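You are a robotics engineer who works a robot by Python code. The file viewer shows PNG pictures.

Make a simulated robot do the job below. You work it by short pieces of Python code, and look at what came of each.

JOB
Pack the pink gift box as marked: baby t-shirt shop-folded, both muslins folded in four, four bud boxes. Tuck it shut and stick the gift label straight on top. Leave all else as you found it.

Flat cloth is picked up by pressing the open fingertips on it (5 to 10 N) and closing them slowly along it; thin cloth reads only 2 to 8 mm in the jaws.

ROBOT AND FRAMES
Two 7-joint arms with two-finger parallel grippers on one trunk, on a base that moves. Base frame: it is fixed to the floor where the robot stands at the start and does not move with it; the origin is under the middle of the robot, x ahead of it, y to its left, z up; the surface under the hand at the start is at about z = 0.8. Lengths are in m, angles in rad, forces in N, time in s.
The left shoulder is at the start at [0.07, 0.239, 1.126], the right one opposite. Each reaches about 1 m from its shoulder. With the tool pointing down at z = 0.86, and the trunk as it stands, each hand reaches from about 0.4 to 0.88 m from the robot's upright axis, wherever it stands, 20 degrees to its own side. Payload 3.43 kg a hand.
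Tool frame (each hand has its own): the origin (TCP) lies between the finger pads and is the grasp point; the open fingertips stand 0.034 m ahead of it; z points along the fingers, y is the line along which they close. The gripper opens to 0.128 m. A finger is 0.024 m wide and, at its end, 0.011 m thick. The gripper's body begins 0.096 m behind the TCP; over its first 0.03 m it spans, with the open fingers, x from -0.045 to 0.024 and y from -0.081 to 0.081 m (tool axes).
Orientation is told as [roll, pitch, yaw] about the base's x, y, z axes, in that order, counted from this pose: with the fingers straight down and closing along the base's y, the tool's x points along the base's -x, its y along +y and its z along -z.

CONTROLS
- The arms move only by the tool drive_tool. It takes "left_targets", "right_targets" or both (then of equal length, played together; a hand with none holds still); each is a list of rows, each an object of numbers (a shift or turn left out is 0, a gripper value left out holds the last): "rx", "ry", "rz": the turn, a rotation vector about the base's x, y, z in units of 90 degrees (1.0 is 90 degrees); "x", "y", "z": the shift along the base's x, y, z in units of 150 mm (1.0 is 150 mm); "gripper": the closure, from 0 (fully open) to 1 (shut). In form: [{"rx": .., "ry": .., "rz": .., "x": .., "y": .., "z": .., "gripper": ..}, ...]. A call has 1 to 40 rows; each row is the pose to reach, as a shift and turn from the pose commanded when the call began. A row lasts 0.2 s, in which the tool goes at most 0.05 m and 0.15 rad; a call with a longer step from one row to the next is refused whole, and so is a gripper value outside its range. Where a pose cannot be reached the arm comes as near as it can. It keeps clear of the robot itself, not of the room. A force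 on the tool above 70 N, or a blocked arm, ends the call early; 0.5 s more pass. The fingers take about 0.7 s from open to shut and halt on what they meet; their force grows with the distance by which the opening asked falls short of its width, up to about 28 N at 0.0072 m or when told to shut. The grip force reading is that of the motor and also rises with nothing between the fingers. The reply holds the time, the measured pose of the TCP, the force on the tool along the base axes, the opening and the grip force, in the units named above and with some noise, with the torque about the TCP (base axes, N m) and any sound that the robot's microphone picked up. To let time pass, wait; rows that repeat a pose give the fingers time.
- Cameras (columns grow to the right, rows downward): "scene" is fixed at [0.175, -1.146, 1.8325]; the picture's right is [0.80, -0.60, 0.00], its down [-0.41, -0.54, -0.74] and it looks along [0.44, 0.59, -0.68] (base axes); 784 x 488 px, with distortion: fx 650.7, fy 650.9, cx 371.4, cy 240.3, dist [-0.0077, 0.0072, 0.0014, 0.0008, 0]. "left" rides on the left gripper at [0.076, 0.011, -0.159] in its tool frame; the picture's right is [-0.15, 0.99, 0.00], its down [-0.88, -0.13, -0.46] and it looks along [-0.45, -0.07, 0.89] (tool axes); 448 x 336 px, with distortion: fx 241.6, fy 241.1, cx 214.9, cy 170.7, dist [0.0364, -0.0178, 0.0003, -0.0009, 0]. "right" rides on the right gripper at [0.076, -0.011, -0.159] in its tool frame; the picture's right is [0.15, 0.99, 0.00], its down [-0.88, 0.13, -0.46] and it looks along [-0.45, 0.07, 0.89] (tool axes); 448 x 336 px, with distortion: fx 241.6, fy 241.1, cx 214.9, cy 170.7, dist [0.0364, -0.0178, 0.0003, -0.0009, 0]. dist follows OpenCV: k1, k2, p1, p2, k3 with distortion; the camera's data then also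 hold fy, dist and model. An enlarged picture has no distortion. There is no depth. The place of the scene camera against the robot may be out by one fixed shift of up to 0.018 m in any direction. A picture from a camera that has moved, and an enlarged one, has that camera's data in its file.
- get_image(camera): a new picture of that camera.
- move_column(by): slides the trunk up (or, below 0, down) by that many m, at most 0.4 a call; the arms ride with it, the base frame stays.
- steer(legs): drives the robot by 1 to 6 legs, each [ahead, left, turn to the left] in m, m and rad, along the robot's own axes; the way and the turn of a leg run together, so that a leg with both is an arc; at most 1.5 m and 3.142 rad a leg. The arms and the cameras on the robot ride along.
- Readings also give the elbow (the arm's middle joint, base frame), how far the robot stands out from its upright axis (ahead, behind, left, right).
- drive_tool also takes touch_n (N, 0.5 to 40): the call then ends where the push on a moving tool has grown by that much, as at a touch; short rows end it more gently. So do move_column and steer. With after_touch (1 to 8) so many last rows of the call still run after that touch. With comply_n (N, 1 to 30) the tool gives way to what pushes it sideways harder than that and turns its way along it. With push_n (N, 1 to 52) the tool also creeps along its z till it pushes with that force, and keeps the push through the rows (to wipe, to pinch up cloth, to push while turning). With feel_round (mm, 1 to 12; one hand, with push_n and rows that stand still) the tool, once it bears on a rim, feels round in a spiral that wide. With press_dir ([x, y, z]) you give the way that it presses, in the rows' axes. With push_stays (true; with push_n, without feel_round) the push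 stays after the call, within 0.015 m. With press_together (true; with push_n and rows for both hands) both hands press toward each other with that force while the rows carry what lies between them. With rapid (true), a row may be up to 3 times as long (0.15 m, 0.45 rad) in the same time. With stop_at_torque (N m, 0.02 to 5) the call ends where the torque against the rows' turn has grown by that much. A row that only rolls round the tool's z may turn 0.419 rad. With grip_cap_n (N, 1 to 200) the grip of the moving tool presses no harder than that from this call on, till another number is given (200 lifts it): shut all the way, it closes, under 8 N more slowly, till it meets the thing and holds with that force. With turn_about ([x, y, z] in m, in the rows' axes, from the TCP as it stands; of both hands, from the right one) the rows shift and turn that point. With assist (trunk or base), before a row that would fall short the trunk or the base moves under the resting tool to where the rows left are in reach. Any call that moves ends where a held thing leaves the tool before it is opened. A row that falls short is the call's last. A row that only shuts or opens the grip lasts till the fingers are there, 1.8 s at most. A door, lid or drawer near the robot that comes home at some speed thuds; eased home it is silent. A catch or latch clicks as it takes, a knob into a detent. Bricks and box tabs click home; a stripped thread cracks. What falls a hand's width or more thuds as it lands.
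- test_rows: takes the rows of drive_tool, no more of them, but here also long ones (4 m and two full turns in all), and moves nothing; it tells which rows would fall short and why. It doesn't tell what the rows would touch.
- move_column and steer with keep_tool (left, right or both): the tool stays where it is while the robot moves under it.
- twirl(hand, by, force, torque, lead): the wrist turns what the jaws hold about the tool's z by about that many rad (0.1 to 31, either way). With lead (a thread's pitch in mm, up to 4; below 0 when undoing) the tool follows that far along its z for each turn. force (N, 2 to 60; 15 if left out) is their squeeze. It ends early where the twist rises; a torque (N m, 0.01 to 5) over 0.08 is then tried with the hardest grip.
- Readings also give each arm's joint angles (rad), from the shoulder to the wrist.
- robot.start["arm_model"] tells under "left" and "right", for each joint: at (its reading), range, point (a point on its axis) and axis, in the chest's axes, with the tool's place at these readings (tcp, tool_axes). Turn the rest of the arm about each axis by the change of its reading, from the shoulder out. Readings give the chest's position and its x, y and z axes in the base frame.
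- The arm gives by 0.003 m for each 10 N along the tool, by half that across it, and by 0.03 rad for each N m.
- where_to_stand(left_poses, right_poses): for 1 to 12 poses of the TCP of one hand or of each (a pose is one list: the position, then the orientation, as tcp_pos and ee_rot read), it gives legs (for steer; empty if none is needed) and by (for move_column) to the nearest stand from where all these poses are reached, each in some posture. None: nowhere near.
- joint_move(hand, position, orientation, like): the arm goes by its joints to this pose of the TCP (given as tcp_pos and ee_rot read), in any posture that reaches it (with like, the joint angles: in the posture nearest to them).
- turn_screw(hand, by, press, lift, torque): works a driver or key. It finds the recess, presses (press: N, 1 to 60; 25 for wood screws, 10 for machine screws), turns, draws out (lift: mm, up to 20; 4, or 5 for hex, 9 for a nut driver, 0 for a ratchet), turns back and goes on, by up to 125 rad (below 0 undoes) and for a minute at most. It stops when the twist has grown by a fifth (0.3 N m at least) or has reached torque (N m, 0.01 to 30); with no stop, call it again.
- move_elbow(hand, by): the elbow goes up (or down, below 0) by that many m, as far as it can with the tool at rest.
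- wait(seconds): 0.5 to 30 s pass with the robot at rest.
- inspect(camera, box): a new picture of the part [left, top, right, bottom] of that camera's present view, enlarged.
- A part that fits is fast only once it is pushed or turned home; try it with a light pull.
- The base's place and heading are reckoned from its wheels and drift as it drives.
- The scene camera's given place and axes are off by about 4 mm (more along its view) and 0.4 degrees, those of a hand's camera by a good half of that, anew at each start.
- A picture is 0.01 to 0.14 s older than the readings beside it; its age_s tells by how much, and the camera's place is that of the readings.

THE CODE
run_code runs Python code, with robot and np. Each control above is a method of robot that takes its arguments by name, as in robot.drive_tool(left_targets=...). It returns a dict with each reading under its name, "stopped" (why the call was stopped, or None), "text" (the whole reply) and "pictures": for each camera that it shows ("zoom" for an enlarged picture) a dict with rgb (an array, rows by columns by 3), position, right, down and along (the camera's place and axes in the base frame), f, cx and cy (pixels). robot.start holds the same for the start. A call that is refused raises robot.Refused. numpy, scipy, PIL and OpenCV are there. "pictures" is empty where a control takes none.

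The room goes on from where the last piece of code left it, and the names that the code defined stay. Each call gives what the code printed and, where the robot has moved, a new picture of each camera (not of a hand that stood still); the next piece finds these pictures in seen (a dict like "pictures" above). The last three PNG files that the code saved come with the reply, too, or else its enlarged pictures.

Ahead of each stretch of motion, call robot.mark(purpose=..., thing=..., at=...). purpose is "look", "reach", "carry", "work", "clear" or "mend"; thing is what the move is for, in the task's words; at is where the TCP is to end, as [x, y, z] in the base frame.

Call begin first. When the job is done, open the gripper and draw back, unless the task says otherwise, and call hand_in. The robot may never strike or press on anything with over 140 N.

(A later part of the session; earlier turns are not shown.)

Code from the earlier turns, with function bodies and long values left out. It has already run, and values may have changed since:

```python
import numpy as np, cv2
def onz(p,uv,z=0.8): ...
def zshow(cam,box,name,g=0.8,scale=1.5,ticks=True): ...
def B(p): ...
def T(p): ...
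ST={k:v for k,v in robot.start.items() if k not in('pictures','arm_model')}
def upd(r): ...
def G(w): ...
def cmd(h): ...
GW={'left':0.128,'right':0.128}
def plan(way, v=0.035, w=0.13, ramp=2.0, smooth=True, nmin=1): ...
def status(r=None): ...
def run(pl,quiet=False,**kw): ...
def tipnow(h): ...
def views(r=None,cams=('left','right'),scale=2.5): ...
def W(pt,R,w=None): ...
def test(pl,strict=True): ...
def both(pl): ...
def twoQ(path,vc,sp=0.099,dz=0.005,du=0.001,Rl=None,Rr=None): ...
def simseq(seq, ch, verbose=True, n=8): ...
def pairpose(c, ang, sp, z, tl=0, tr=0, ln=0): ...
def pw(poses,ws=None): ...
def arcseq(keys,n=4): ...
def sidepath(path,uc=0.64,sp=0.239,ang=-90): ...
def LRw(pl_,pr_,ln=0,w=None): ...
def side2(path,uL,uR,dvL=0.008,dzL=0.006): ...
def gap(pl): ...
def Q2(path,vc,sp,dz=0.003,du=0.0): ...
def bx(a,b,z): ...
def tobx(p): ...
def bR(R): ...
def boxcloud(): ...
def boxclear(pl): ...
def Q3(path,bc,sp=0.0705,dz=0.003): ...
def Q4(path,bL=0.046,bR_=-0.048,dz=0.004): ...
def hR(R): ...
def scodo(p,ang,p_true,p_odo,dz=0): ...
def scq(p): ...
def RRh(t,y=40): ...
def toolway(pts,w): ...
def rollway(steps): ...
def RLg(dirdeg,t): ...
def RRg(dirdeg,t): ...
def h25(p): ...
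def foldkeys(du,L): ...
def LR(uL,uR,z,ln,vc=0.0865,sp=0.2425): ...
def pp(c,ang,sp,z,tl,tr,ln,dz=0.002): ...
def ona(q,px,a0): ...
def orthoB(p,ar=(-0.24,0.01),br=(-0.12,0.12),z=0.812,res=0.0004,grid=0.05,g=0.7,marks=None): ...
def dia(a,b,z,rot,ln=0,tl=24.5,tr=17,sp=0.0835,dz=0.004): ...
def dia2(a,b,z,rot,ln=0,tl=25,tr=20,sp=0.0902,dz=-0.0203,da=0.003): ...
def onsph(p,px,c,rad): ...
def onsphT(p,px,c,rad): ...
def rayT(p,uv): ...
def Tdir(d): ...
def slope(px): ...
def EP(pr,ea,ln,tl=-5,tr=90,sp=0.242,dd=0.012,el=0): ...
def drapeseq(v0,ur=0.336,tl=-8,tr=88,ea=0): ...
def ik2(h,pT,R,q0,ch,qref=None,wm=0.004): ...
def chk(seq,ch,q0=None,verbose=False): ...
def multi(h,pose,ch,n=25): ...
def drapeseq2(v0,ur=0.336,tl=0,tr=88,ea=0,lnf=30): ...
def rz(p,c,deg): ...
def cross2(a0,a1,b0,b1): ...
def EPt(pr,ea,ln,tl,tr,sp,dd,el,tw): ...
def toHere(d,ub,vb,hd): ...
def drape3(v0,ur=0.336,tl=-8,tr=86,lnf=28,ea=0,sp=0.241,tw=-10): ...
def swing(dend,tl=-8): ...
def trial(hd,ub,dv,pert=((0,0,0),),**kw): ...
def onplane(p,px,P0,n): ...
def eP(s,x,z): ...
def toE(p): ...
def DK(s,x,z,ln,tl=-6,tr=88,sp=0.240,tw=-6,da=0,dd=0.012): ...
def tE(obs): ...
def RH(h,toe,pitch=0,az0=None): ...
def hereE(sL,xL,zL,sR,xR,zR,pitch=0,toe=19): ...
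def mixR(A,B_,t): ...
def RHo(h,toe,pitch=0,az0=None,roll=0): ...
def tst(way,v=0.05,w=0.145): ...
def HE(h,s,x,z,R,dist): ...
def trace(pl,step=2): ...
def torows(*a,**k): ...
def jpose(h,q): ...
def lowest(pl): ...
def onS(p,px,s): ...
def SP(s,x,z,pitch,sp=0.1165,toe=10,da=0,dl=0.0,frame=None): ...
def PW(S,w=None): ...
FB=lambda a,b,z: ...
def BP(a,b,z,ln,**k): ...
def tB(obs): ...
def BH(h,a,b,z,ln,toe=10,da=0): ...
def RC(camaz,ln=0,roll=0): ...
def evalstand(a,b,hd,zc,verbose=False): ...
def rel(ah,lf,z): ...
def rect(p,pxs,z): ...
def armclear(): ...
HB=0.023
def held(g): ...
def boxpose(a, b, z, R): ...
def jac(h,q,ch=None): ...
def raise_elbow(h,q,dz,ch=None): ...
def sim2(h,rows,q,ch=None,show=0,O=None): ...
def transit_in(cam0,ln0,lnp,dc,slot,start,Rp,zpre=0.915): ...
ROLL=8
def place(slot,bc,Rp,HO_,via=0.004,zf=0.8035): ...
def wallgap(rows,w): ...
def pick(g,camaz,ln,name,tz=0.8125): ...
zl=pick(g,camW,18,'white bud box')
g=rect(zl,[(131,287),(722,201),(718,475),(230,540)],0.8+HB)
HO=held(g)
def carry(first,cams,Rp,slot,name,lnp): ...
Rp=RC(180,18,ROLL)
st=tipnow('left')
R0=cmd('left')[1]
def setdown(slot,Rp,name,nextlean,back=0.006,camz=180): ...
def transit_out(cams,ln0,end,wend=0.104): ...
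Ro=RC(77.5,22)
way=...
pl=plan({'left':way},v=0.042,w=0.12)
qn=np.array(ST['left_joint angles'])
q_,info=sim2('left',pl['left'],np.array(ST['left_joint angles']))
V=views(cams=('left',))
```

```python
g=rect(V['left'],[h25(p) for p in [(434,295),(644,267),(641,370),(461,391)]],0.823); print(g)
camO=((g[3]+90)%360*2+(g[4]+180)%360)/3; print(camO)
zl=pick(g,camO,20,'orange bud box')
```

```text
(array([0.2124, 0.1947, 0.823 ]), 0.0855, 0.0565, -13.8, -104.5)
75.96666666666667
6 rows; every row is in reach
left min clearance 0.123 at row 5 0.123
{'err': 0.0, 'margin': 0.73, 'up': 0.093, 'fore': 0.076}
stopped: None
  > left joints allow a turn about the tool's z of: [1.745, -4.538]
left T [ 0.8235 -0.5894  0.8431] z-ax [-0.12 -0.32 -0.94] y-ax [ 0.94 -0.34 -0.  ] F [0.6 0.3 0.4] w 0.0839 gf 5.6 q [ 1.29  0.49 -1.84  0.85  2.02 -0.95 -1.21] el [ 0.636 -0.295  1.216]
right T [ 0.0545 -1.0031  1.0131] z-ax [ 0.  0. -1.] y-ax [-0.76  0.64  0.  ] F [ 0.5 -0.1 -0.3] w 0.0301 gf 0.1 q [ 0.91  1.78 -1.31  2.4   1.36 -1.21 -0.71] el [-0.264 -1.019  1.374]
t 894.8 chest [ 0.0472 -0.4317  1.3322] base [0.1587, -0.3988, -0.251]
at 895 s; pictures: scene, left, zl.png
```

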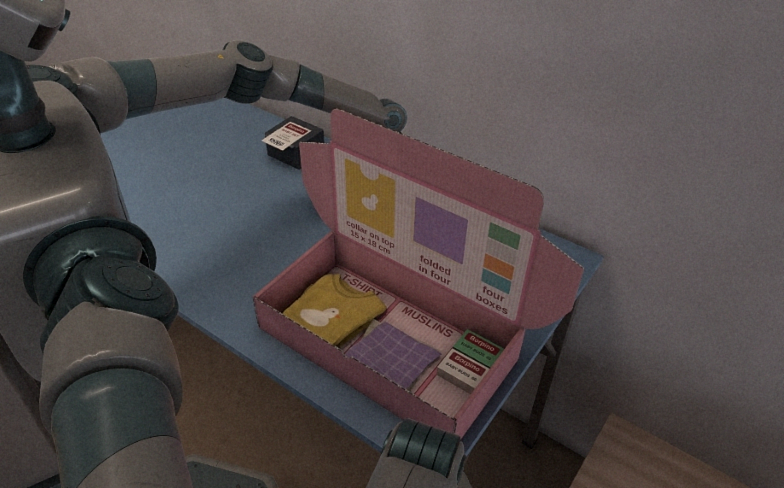

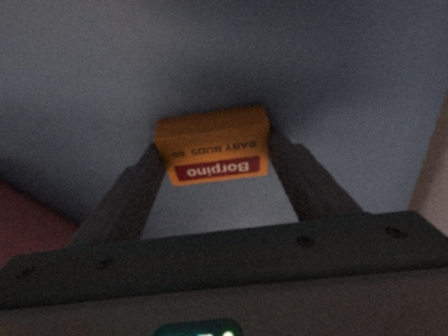

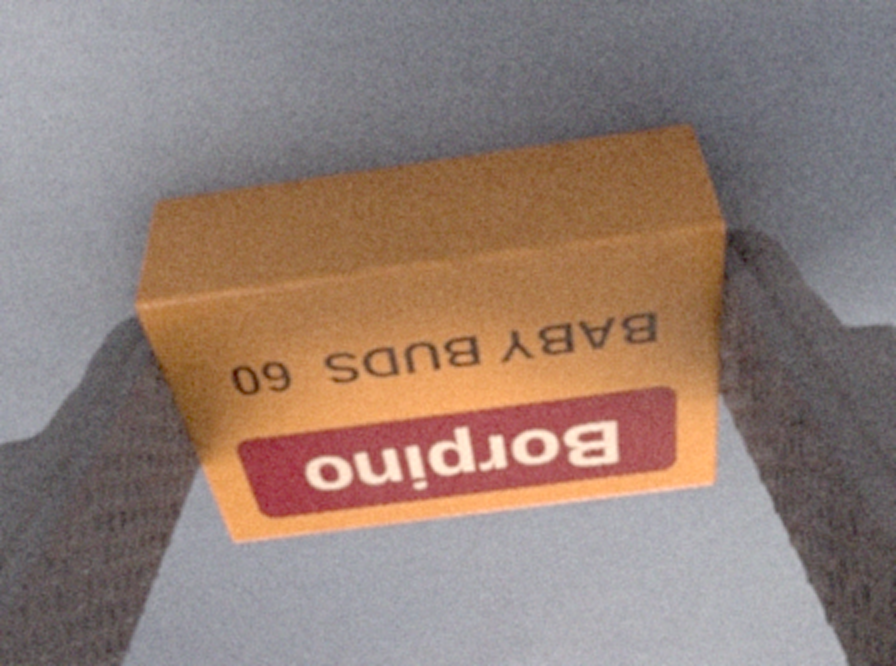

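```python
g=rect(zl,[(136,305),(724,224),(714,483),(234,544)],0.8+HB); print(g); HO=held(g); print(HO)
Rp=RC(180,20,ROLL); st=tipnow('left'); R0=cmd('left')[1]
V=carry([W(st+[0,0,0.035],R0),W(bx(0.21,0.27,0.895),RC(80,19)),W(bx(0.13,0.44,0.935),RC(100,10))],(128,150,172),Rp,-0.146,'orange bud box',20)
V=setdown(-0.144,Rp,'orange bud box',8,back=0.011)
```

```text
(array([0.2125, 0.1934, 0.823 ]), 0.0862, 0.0559, -13.8, -104.3)
[ 0.0031 -0.0002  0.0107]
18 rows; every row is in reach
left min clearance 0.057 at row 17 0.057
{'err': 0.0, 'margin': 0.09, 'up': 0.102, 'fore': 0.08}
elbow 1.3280000000000003
14 rows; every row is in reach
left min clearance 0.043 at row 3 0.062
{'err': 0.0, 'margin': 0.09, 'up': 0.089, 'fore': 0.082}
stopped: None
  > left joints allow a turn about the tool's z of: [5.411, -1.396]
left T [ 0.4059 -0.8647  0.9523] z-ax [ 0.33 -0.17 -0.93] y-ax [ 0.11  0.98 -0.14] F [-0.1  1.4 -1.1] w 0.0839 gf 5.7 q [ 1.51 -0.22 -1.95  1.56  1.14 -1.33  2.35] el [ 0.518 -0.569  1.296]
right T [ 0.0545 -1.0031  1.0131] z-ax [ 0.    0.01 -1.  ] y-ax [-0.76  0.64 -0.  ] F [ 0.5 -0.2 -0.3] w 0.0301 gf 0.1 q [ 0.92  1.77 -1.31  2.41  1.36 -1.22 -0.71] el [-0.263 -1.02   1.373]
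t 904.5 chest [ 0.0456 -0.4335  1.3323] base [0.1587, -0.3988, -0.251]
{'left': (0.065, 0.085, array([-0.09,  0.19,  1.3 ])), 'right': (0.505, 0.408, array([-0.82, -0.34,  1.37]))}
9 rows; every row is in reach
{'err': 0.0, 'margin': 0.12, 'up': 0.059, 'fore': 0.079} 0.0062
None [-2.9, 0.0, 2.9]
7 rows; every row is in reach
0.0043
stopped: None
  > left joints allow a turn about the tool's z of: [5.061, -0.873]
left T [ 0.3885 -0.8496  0.9663] z-ax [ 0.13 -0.08 -0.99] y-ax [ 0.11  0.99 -0.07] F [-0.6  0.2 -1.1] w 0.0938 gf 0.0 q [ 1.46 -0.16 -1.81  1.54  1.31 -1.37  2.17] el [ 0.534 -0.55   1.28 ]
right T [ 0.0544 -1.0033  1.0131] z-ax [ 0.  0. -1.] y-ax [-0.76  0.64  0.  ] F [ 0.6  0.  -0.3] w 0.0301 gf 0.0 q [ 0.92  1.77 -1.31  2.41  1.36 -1.22 -0.71] el [-0.263 -1.02   1.373]
t 909.7 chest [ 0.0457 -0.4334  1.3328] base [0.1587, -0.3988, -0.251]
{'left': (0.043, 0.063, array([-0.08,  0.21,  1.28])), 'right': (0.506, 0.408, array([-0.82, -0.34,  1.37]))}
at 910 s; pictures: scene, left, left.png
```

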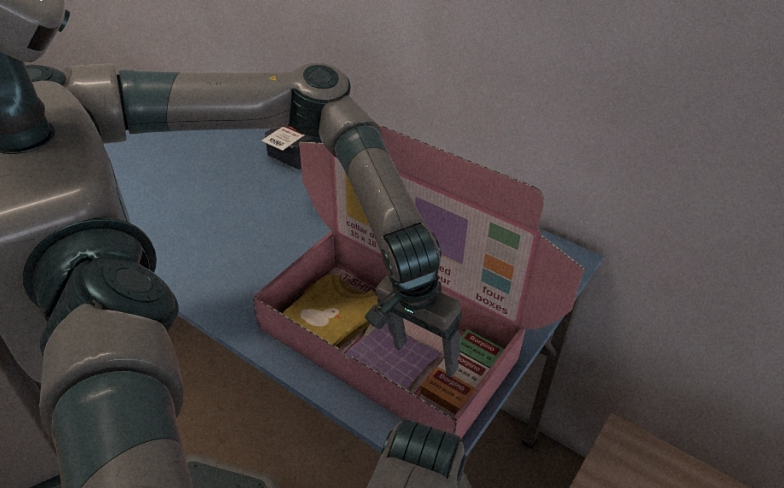

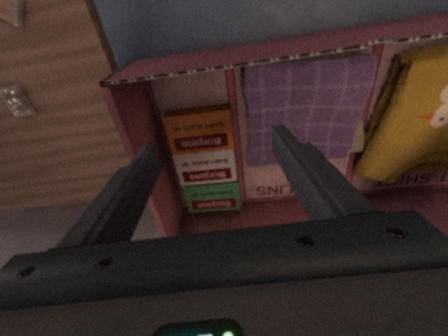

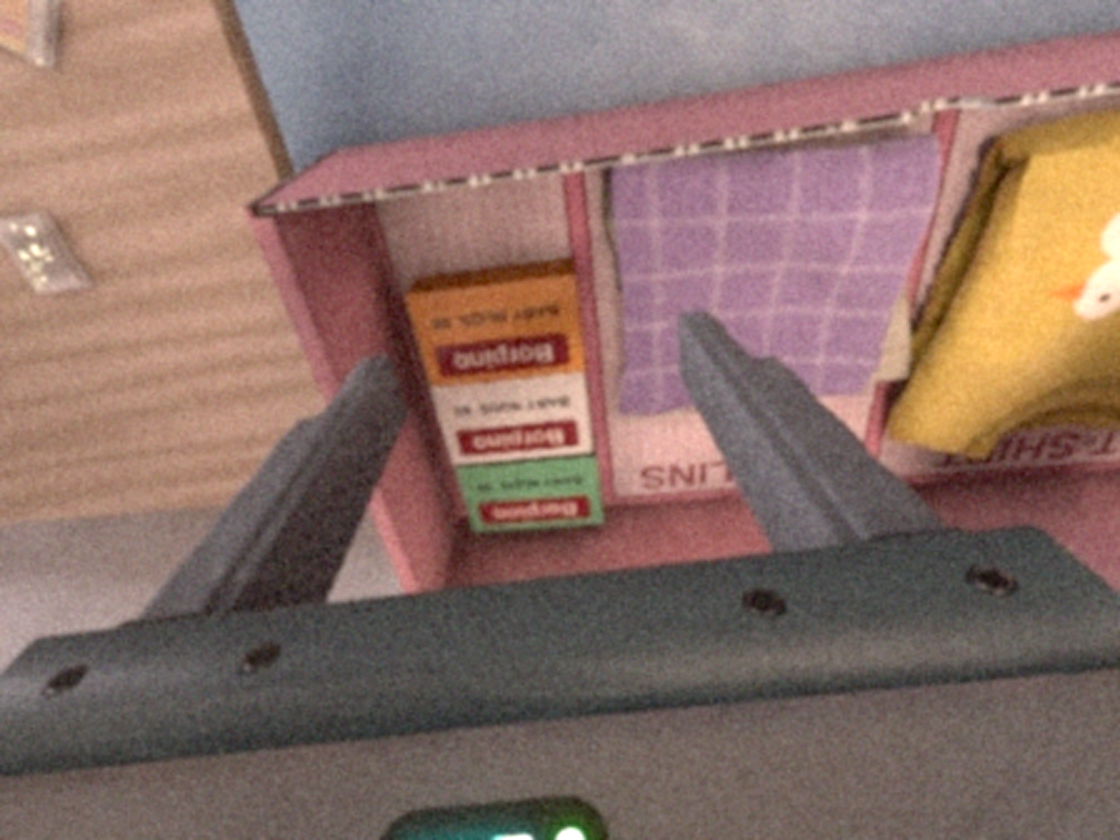

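```python
print(rect(V['left'],[h25(p) for p in [(408,293),(576,275),(584,372),(434,388)]],0.826))
print('rim',[np.round(tobx(T(onz(V['left'],h25(p),0.893))),4) for p in [(258,211),(580,167),(900,120)]],'outer base',[np.round(tobx(T(onz(V['left'],h25(p),0.8))),4) for p in [(338,149),(700,94)]])
Rt_=RC(146,0)
way=transit_out((174,162,152),8,[W(bx(0.08,0.465,0.925),RC(147,0),0.104),W(bx(0.15,0.417,0.88),Rt_,0.104)])
pl=plan({'left':way},v=0.042,w=0.12); boxclear(pl)
robot.mark(purpose='reach',thing='teal bud box',at=[float(x) for x in B(bx(0.154,0.414,0.846))])
r=upd(robot.move_elbow(hand='left',by=0.065))
test(pl); q_,info=sim2('left',pl['left'],np.array(ST['left_joint angles'])); print(info); assert info['up']>0.07 and info['fore']>0.05
r=run(pl); print(armclear())
V=views(cams=('left',))
```

```text
(array([-0.1467, -0.1335,  0.826 ]), 0.085, 0.0561, 89.8, -1.2)
rim [array([-0.2381, -0.1987,  0.893 ]), array([-0.2379, -0.0825,  0.893 ]), array([-0.2377,  0.0192,  0.893 ])] outer base [array([-0.2408, -0.1979,  0.8   ]), array([-0.2406, -0.0271,  0.8   ])]
left min clearance 0.051 at row 11 0.107
23 rows; every row is in reach
{'err': 0.0, 'margin': 0.02, 'up': 0.088, 'fore': 0.081}
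stopped: None
  > left joints allow a turn about the tool's z of: [3.316, -2.443]
left T [ 0.7827 -0.37    0.9123] z-ax [ 0. -0. -1.] y-ax [ 0.64  0.76 -0.  ] F [-0.2 -0.1  0.2] w 0.104 gf 0.0 q [ 1.56  0.94 -2.06  1.55  1.57 -1.06  0.45] el [ 0.629 -0.113  1.313]
right T [ 0.0546 -1.0023  1.0135] z-ax [ 0.  0. -1.] y-ax [-0.76  0.64  0.  ] F [ 0.8 -0.3 -0.3] w 0.0301 gf 0.0 q [ 0.91  1.78 -1.31  2.4   1.36 -1.21 -0.71] el [-0.263 -1.019  1.374]
t 915.9 chest [ 0.047  -0.4305  1.3326] base [0.1587, -0.3988, -0.251]
{'left': (0.284, 0.14, array([-0.03,  0.66,  1.31])), 'right': (0.505, 0.408, array([-0.82, -0.34,  1.37]))}
at 916 s; pictures: scene, left, left.png
```

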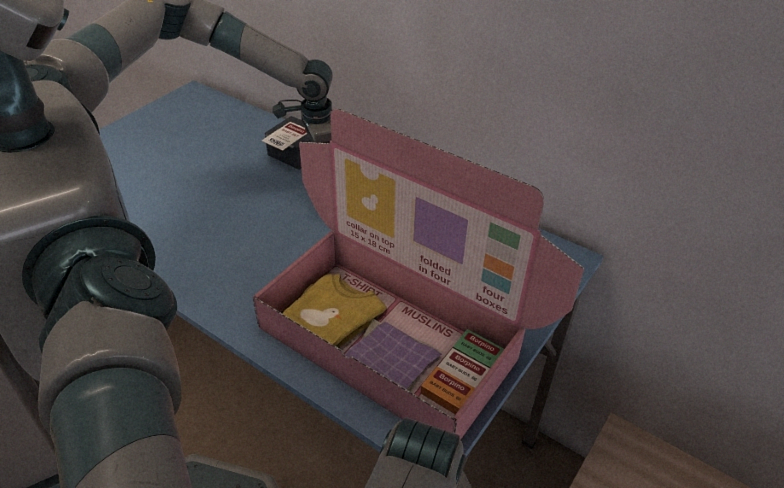

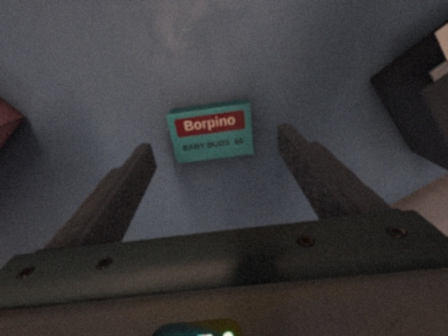

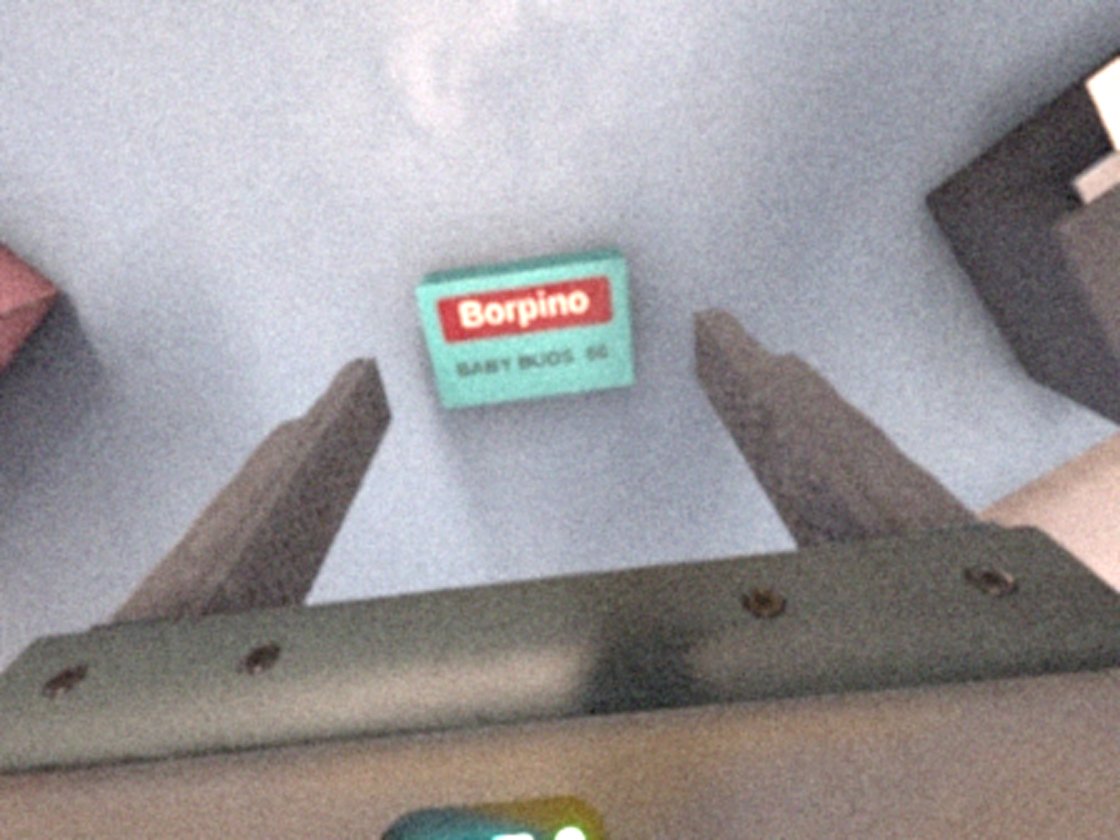

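```python
g=rect(V['left'],[h25(p) for p in [(417,288),(627,258),(634,383),(442,408)]],0.823); print(g)
camT=((g[3]+90)%360*2+(g[4]+180)%360)/3; print(camT)
zl=pick(g,camT,0,'teal bud box')
```

```text
(array([0.1535, 0.4119, 0.823 ]), 0.0869, 0.0551, 55.9, -35.4)
145.46666666666667
6 rows; every row is in reach
left min clearance 0.107 at row 0 0.108
{'err': 0.0, 'margin': 0.49, 'up': 0.248, 'fore': 0.135}
stopped: None
  > left joints allow a turn about the tool's z of: [3.316, -2.618]
left T [ 0.7862 -0.3756  0.8448] z-ax [-0.  0. -1.] y-ax [0.65 0.76 0.  ] F [-0.2  0.3  0.5] w 0.0842 gf 3.9 q [ 1.42  0.87 -2.05  1.43  1.55 -0.97  0.41] el [ 0.634 -0.138  1.273]
right T [ 0.0548 -1.0025  1.0134] z-ax [ 0.  0. -1.] y-ax [-0.76  0.64  0.  ] F [ 0.9  0.1 -0.4] w 0.0301 gf 0.2 q [ 0.91  1.78 -1.31  2.4   1.36 -1.21 -0.71] el [-0.263 -1.019  1.374]
t 919.4 chest [ 0.0471 -0.4308  1.3326] base [0.1587, -0.3988, -0.251]
at 919 s; pictures: scene, left, zl.png
```

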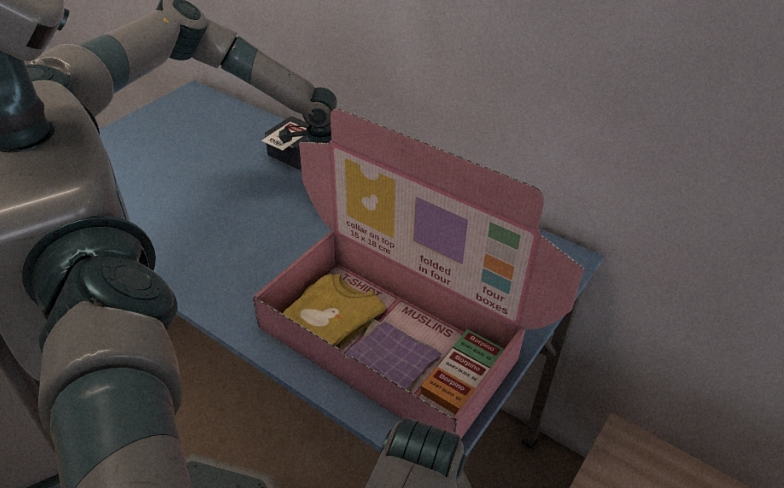

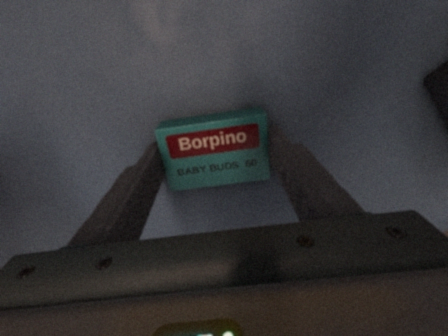

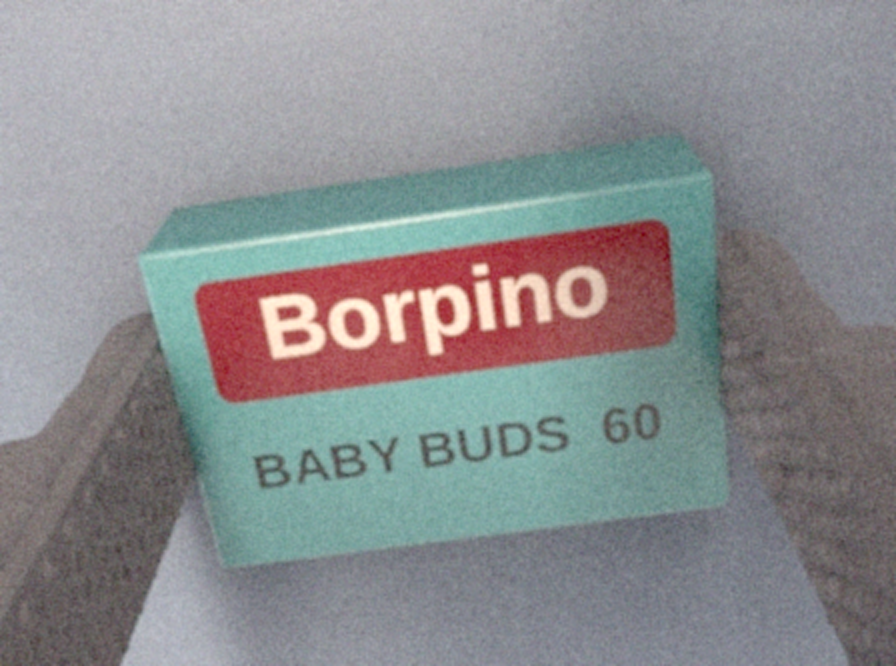

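```python
g=rect(zl,[(140,257),(713,171),(727,505),(224,569)],0.826); print(g); HO=held(g); print(HO)
Rp=RC(0,0,-ROLL); print(np.round(Rp[:,2]@B(bx(0,1,0)-bx(0,0,0)),3))
st=tipnow('left'); R0=cmd('left')[1]
upd(robot.wait(seconds=0.5)); print(ST['left_grip_force']); assert ST['left_grip_force']>4
def carry(first,cams,Rp,slot,name,lnp):
    mid=[(-0.035,0.475,0.94,0),(-0.128,0.36,0.94,-2)]
    way1=first+[W(bx(a,b,z),RC(c,ln)) for (a,b,z,ln),c in zip(mid,cams[:2])]
    pl=plan({'left':way1},v=0.042,w=0.12); test(pl); boxclear(pl)
    info=sim2('left',pl['left'],np.array(ST['left_joint angles']))[1]; print(info); assert min(info['up'],info['fore'])>0.025
    robot.mark(purpose='carry',thing=name,at=[float(x) for x in B(bx(slot,-0.13,0.85))])
    r=run(pl,quiet=True); assert not r['stopped'],r['stopped']
    ez=T(ST['left_elbow'])[2]; print('elbow',ez)
    if ez<1.39: upd(robot.move_elbow(hand='left',by=float(1.42-ez)))
    way2=[W(bx(-0.17,0.16,0.94),RC(cams[2],0)),W(bx(-0.19,-0.05,0.935),RC(12,0,-5)),W(bx(slot+0.006,-0.122,0.905)-T(Rp@HO),Rp)]
    pl=plan({'left':way2},v=0.042,w=0.12); test(pl); boxclear(pl)
    info=sim2('left',pl['left'],np.array(ST['left_joint angles']))[1]; print(info); assert info['up']>0.075
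    r=run(pl); print(armclear())
    return views(cams=('left',))
V=carry([W(st+[0,0,0.035],R0),W(bx(0.10,0.455,0.915),RC(140,0))],(125,100,55),Rp,-0.205,'teal bud box',0)
```

```text
(array([0.1554, 0.4141, 0.826 ]), 0.0848, 0.0552, 55.7, -34.7)
[0.     0.0004 0.0108]
-0.139
2.9
Traceback (most recent call last):
  File "code320", line 4, in <module>
    upd(robot.wait(seconds=0.5)); print(ST['left_grip_force']); assert ST['left_grip_force']>4
                                                                       ^^^^^^^^^^^^^^^^^^^^^^^
AssertionError
at 920 s; pictures: scene
```

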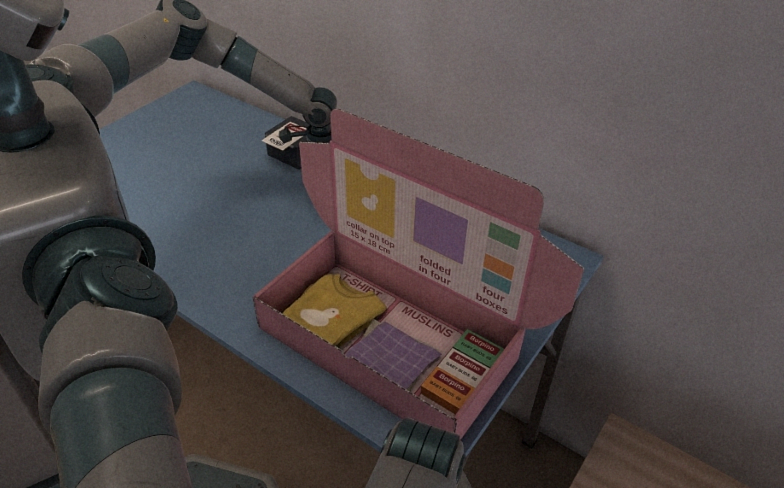

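```python
r=upd(robot.drive_tool(left_targets=[{'gripper':1.0}]*2,grip_cap_n=8)); status(r)
```

```text
stopped: None
  > left joints allow a turn about the tool's z of: [3.316, -2.618]
left T [ 0.7862 -0.3756  0.8447] z-ax [-0.  0. -1.] y-ax [0.65 0.76 0.  ] F [-0.   0.3  1.6] w 0.0837 gf 6.4 q [ 1.42  0.87 -2.05  1.43  1.55 -0.97  0.4 ] el [ 0.634 -0.138  1.273]
right T [ 0.0544 -1.0026  1.0134] z-ax [ 0.  0. -1.] y-ax [-0.76  0.64  0.  ] F [ 0.9 -0.2 -0.3] w 0.0301 gf 0.0 q [ 0.91  1.78 -1.31  2.4   1.36 -1.21 -0.71] el [-0.263 -1.019  1.374]
t 920.4 chest [ 0.0467 -0.4308  1.3327] base [0.1587, -0.3988, -0.251]
at 920 s; pictures: scene
```

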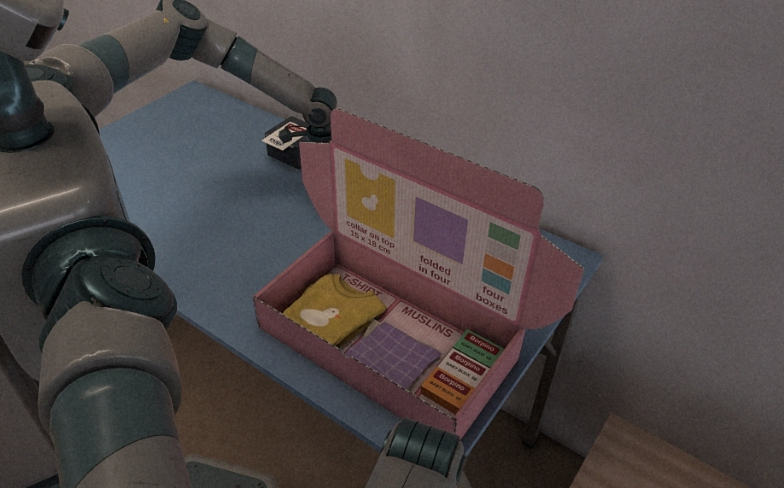

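```python
def carry(first,cams,Rp,slot,name,lnp):
    mid=[(-0.035,0.475,0.94,0),(-0.128,0.36,0.94,-2)]
    way1=first+[W(bx(a,b,z),RC(c,ln)) for (a,b,z,ln),c in zip(mid,cams[:2])]
    pl=plan({'left':way1},v=0.042,w=0.12); test(pl); boxclear(pl)
    info=sim2('left',pl['left'],np.array(ST['left_joint angles']))[1]; print(info); assert min(info['up'],info['fore'])>0.025
    robot.mark(purpose='carry',thing=name,at=[float(x) for x in B(bx(slot,-0.13,0.85))])
    r=run(pl,quiet=True); assert not r['stopped'],r['stopped']
    ez=T(ST['left_elbow'])[2]; print('elbow',ez)
    if ez<1.39: upd(robot.move_elbow(hand='left',by=float(1.42-ez)))
    way2=[W(bx(-0.17,0.16,0.94),RC(cams[2],0)),W(bx(-0.185,-0.05,0.935),RC(12,0,-5)),W(bx(slot+0.01,-0.122,0.905)-T(Rp@HO),Rp)]
    pl=plan({'left':way2},v=0.042,w=0.12); test(pl); boxclear(pl)
    info=sim2('left',pl['left'],np.array(ST['left_joint angles']))[1]; print(info); assert info['up']>0.075
    r=run(pl); print(armclear())
    return views(cams=('left',))
V=carry([W(st+[0,0,0.035],R0),W(bx(0.10,0.455,0.915),RC(140,0))],(125,100,55),Rp,-0.205,'teal bud box',0)
```

```text
13 rows; every row is in reach
left min clearance 0.017 at row 11 0.022
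{'err': 0.0, 'margin': 0.08, 'up': 0.253, 'fore': 0.084}
elbow 1.3310000000000002
17 rows; every row is in reach
left min clearance 0.029 at row 0 0.033
{'err': 0.0, 'margin': 0.06, 'up': 0.111, 'fore': 0.086}
stopped: None
  > left joints allow a turn about the tool's z of: [1.92, -4.014]
left T [ 0.3814 -0.8613  0.9473] z-ax [-0.02 -0.13 -0.99] y-ax [-0.11 -0.98  0.14] F [-0.4  0.5 -1.1] w 0.0835 gf 6.9 q [ 1.58 -0.17 -2.    1.49  1.53 -1.02 -1.03] el [ 0.534 -0.555  1.321]
right T [ 0.0546 -1.0028  1.0133] z-ax [ 0.  0. -1.] y-ax [-0.76  0.64  0.  ] F [ 0.5 -0.2 -0.2] w 0.0301 gf 0.1 q [ 0.93  1.77 -1.32  2.41  1.36 -1.22 -0.71] el [-0.263 -1.019  1.372]
t 928.9 chest [ 0.046  -0.4332  1.3324] base [0.1587, -0.3988, -0.251]
{'left': (0.073, 0.09, array([-0.08,  0.21,  1.32])), 'right': (0.505, 0.408, array([-0.82, -0.34,  1.37]))}
at 929 s; pictures: scene, left, left.png
```

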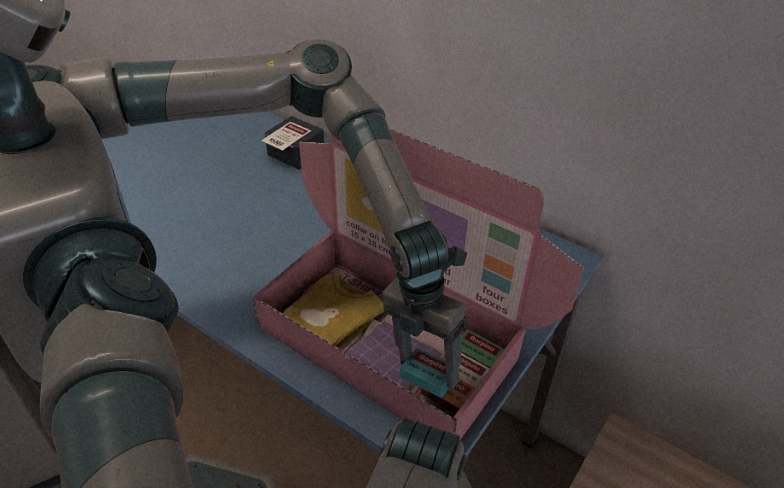

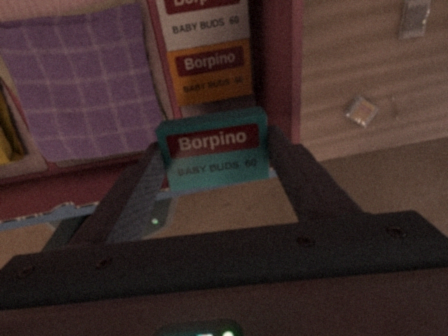

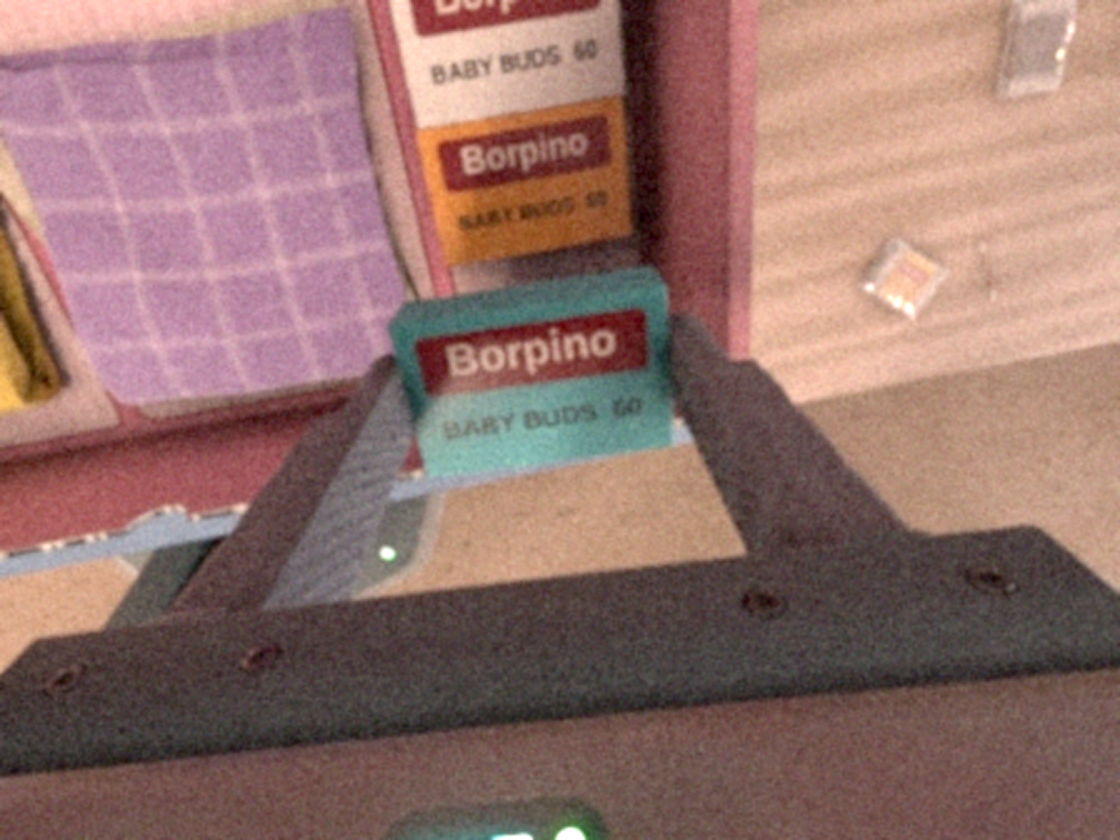

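```python
pL=V['left']
for z in (0.826,0.83): print(rect(pL,[h25(p) for p in [(416,130),(622,98),(632,236),(446,267)]],z))
print('rim',[np.round(tobx(T(onz(pL,h25(p),0.893))),4) for p in [(30,550),(245,508)]],'base',[np.round(tobx(T(onz(pL,h25(p),0.803))),4) for p in [(0,463),(330,407)]])
print('right rim',[np.round(tobx(T(onz(pL,h25(p),0.893))),4) for p in [(731,10),(729,350)]])
```

```text
(array([-0.1437, -0.1341,  0.826 ]), 0.0863, 0.0557, -90.5, -179.8)
(array([-0.1433, -0.1336,  0.83  ]), 0.085, 0.0549, -90.5, -179.8)
rim [array([-0.236 ,  0.0822,  0.893 ]), array([-0.2361,  0.0023,  0.893 ])] base [array([-0.2339,  0.1482,  0.803 ]), array([-0.2365, -0.0152,  0.803 ])]
right rim [array([-0.0978, -0.1949,  0.893 ]), array([-0.2082, -0.1948,  0.893 ])]
at 929 s; pictures: none, as the robot has not moved
```

```python
status()
```

```text
left T [ 0.3814 -0.8613  0.9473] z-ax [-0.02 -0.13 -0.99] y-ax [-0.11 -0.98  0.14] F [-0.4  0.5 -1.1] w 0.0835 gf 6.9 q [ 1.58 -0.17 -2.    1.49  1.53 -1.02 -1.03] el [ 0.534 -0.555  1.321]
right T [ 0.0546 -1.0028  1.0133] z-ax [ 0.  0. -1.] y-ax [-0.76  0.64  0.  ] F [ 0.5 -0.2 -0.2] w 0.0301 gf 0.1 q [ 0.93  1.77 -1.32  2.41  1.36 -1.22 -0.71] el [-0.263 -1.019  1.372]
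t 928.9 chest [ 0.046  -0.4332  1.3324] base [0.1587, -0.3988, -0.251]
at 929 s; pictures: none, as the robot has not moved
```

```python
print(HO, tobx(tipnow('left')))
robot.mark(purpose='carry',thing='teal bud box',at=[float(x) for x in B(place(-0.2035,-0.1365,Rp,HO,zf=0.8025)[0])])
Pv=setdown(-0.2035,Rp,'teal bud box',0,back=0.0,camz=0)
```

```text
[0.     0.0004 0.0108] [-0.1938 -0.1182  0.9136]
8 rows; every row is in reach
{'err': 0.0, 'margin': 0.15, 'up': 0.054, 'fore': 0.074} 0.0072
None [-1.3, -0.4, 3.9]
7 rows; every row is in reach
0.0052
stopped: None
  > left joints allow a turn about the tool's z of: [1.92, -4.014]
left T [ 0.3874 -0.8489  0.9663] z-ax [-0.01 -0.07 -1.  ] y-ax [-0.11 -0.99  0.07] F [ 0.  -0.3 -1. ] w 0.0936 gf 0.1 q [ 1.57 -0.15 -1.93  1.5   1.55 -1.15 -1.06] el [ 0.539 -0.55   1.321]
right T [ 0.0543 -1.0031  1.0132] z-ax [ 0.  0. -1.] y-ax [-0.76  0.64  0.  ] F [ 0.3 -0.4  0.1] w 0.0301 gf 0.2 q [ 0.93  1.77 -1.33  2.41  1.36 -1.22 -0.71] el [-0.263 -1.02   1.373]
t 933.9 chest [ 0.0457 -0.4333  1.3338] base [0.1587, -0.3988, -0.251]
{'left': (0.07, 0.089, array([-0.07,  0.21,  1.32])), 'right': (0.506, 0.408, array([-0.82, -0.34,  1.37]))}
at 934 s; pictures: scene, left, left.png
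```

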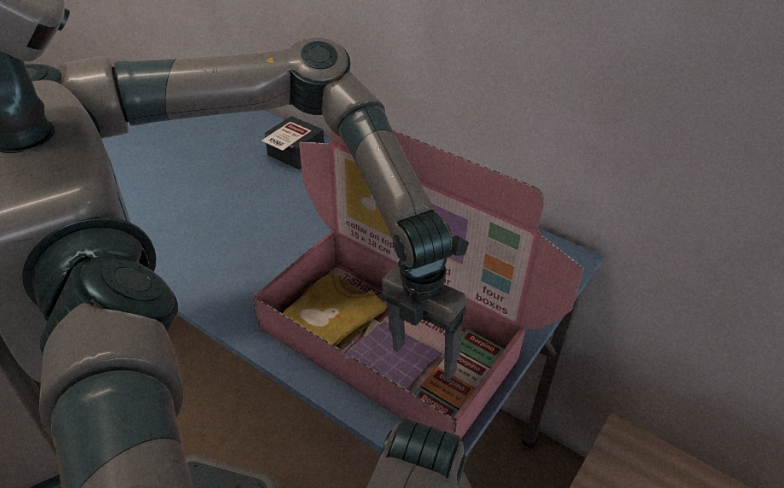

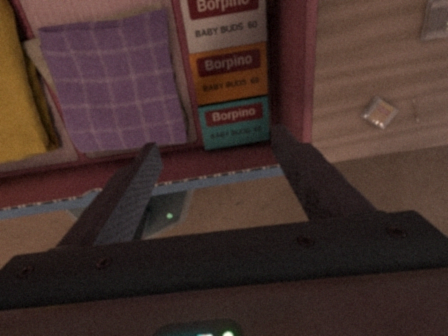

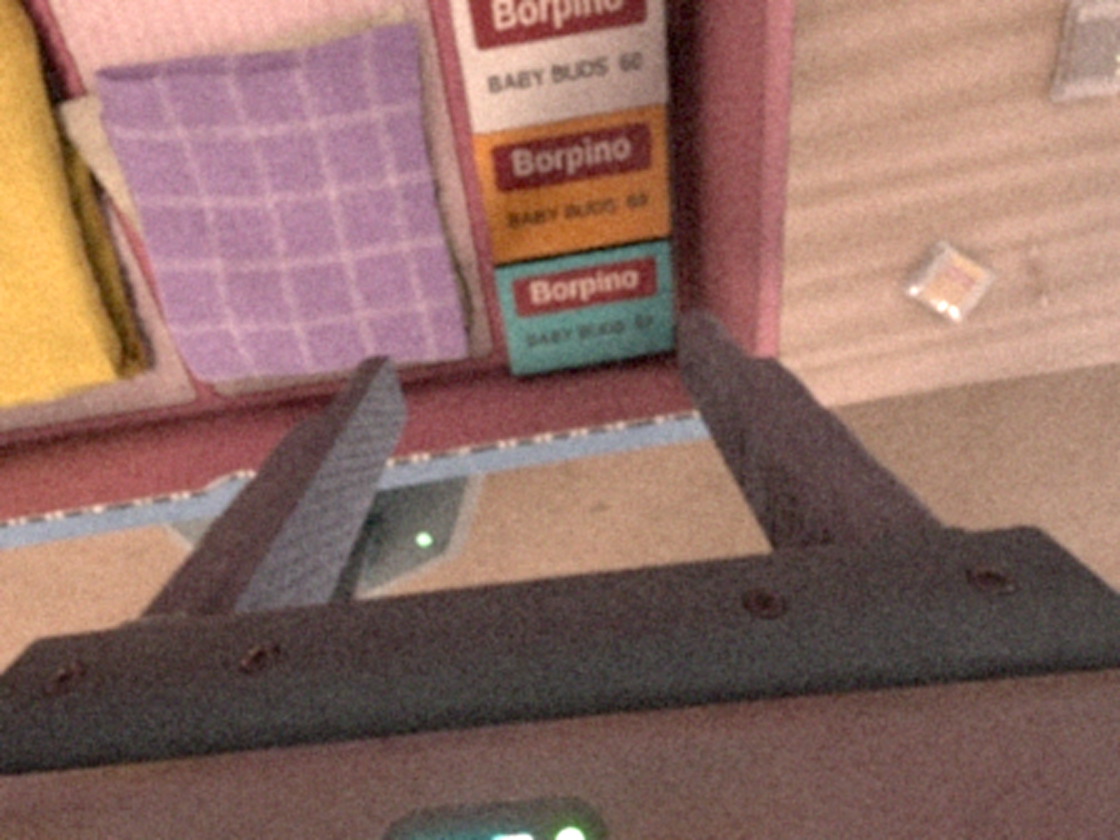

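```python
q1=zshow('scene',[240,120,600,460],'a.png',0.7,1.5)
q2=zshow('scene',[390,260,560,440],'b.png',0.7,1.3)
q3=zshow('left',[130,0,340,190],'c.png',0.7,1.5)
```

```text
at 934 s; pictures: a.png, b.png, c.png
```

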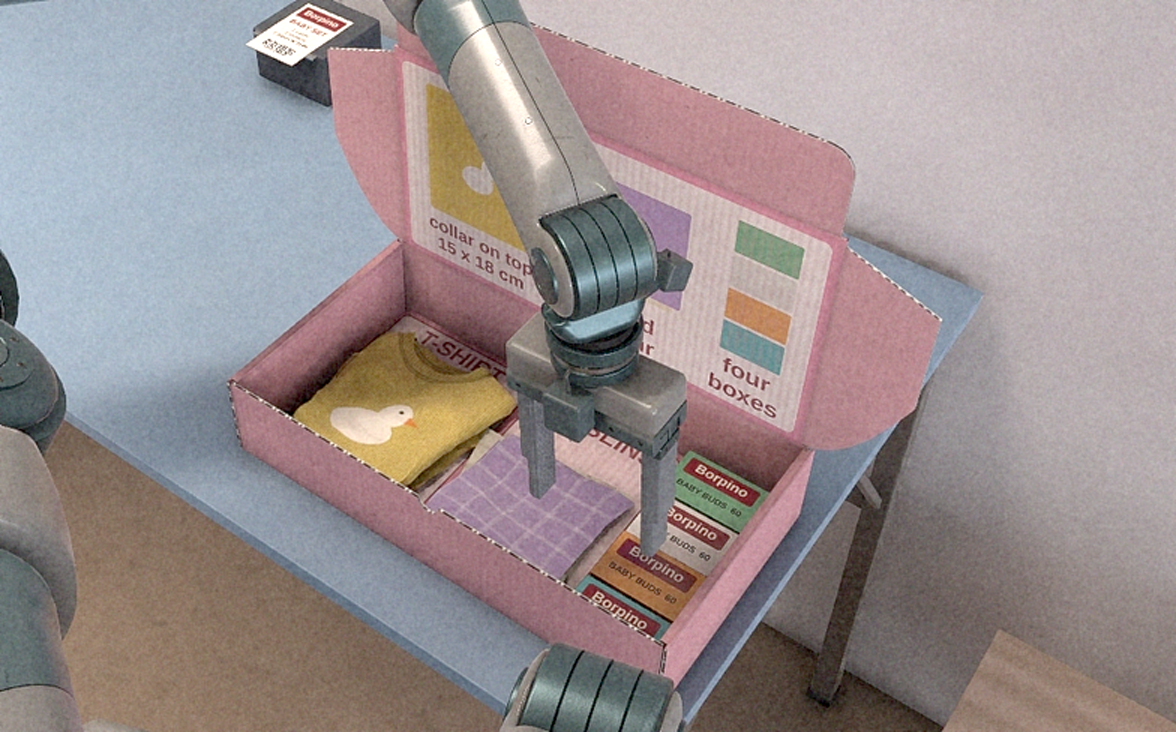

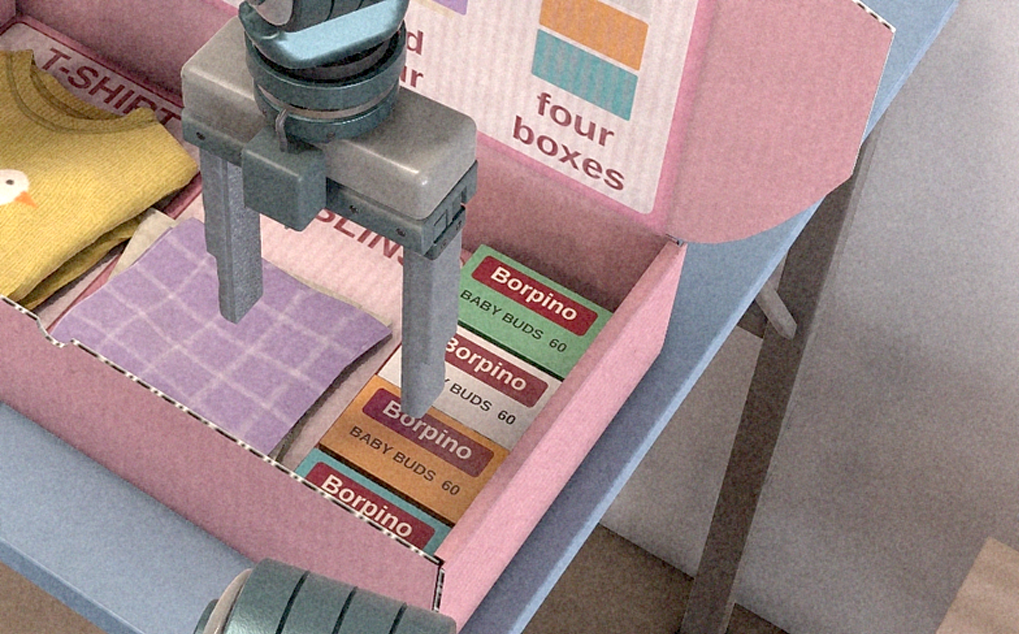

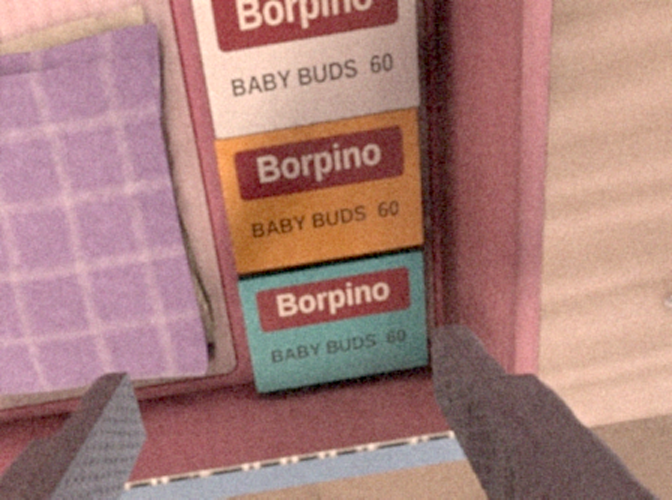

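```python
zr=zshow('scene',[470,170,610,350],'a.png',0.65,2.2)
zl=zshow('scene',[280,115,400,260],'b.png',0.65,2.2)
zf_=zshow('scene',[240,220,560,450],'c.png',0.65,1.8)
print(zr['rgb'].shape,zl['rgb'].shape,zf_['rgb'].shape)
```

```text
(1074, 1725, 3) (1074, 1725, 3) (878, 1411, 3)
at 934 s; pictures: a.png, b.png, c.png
```

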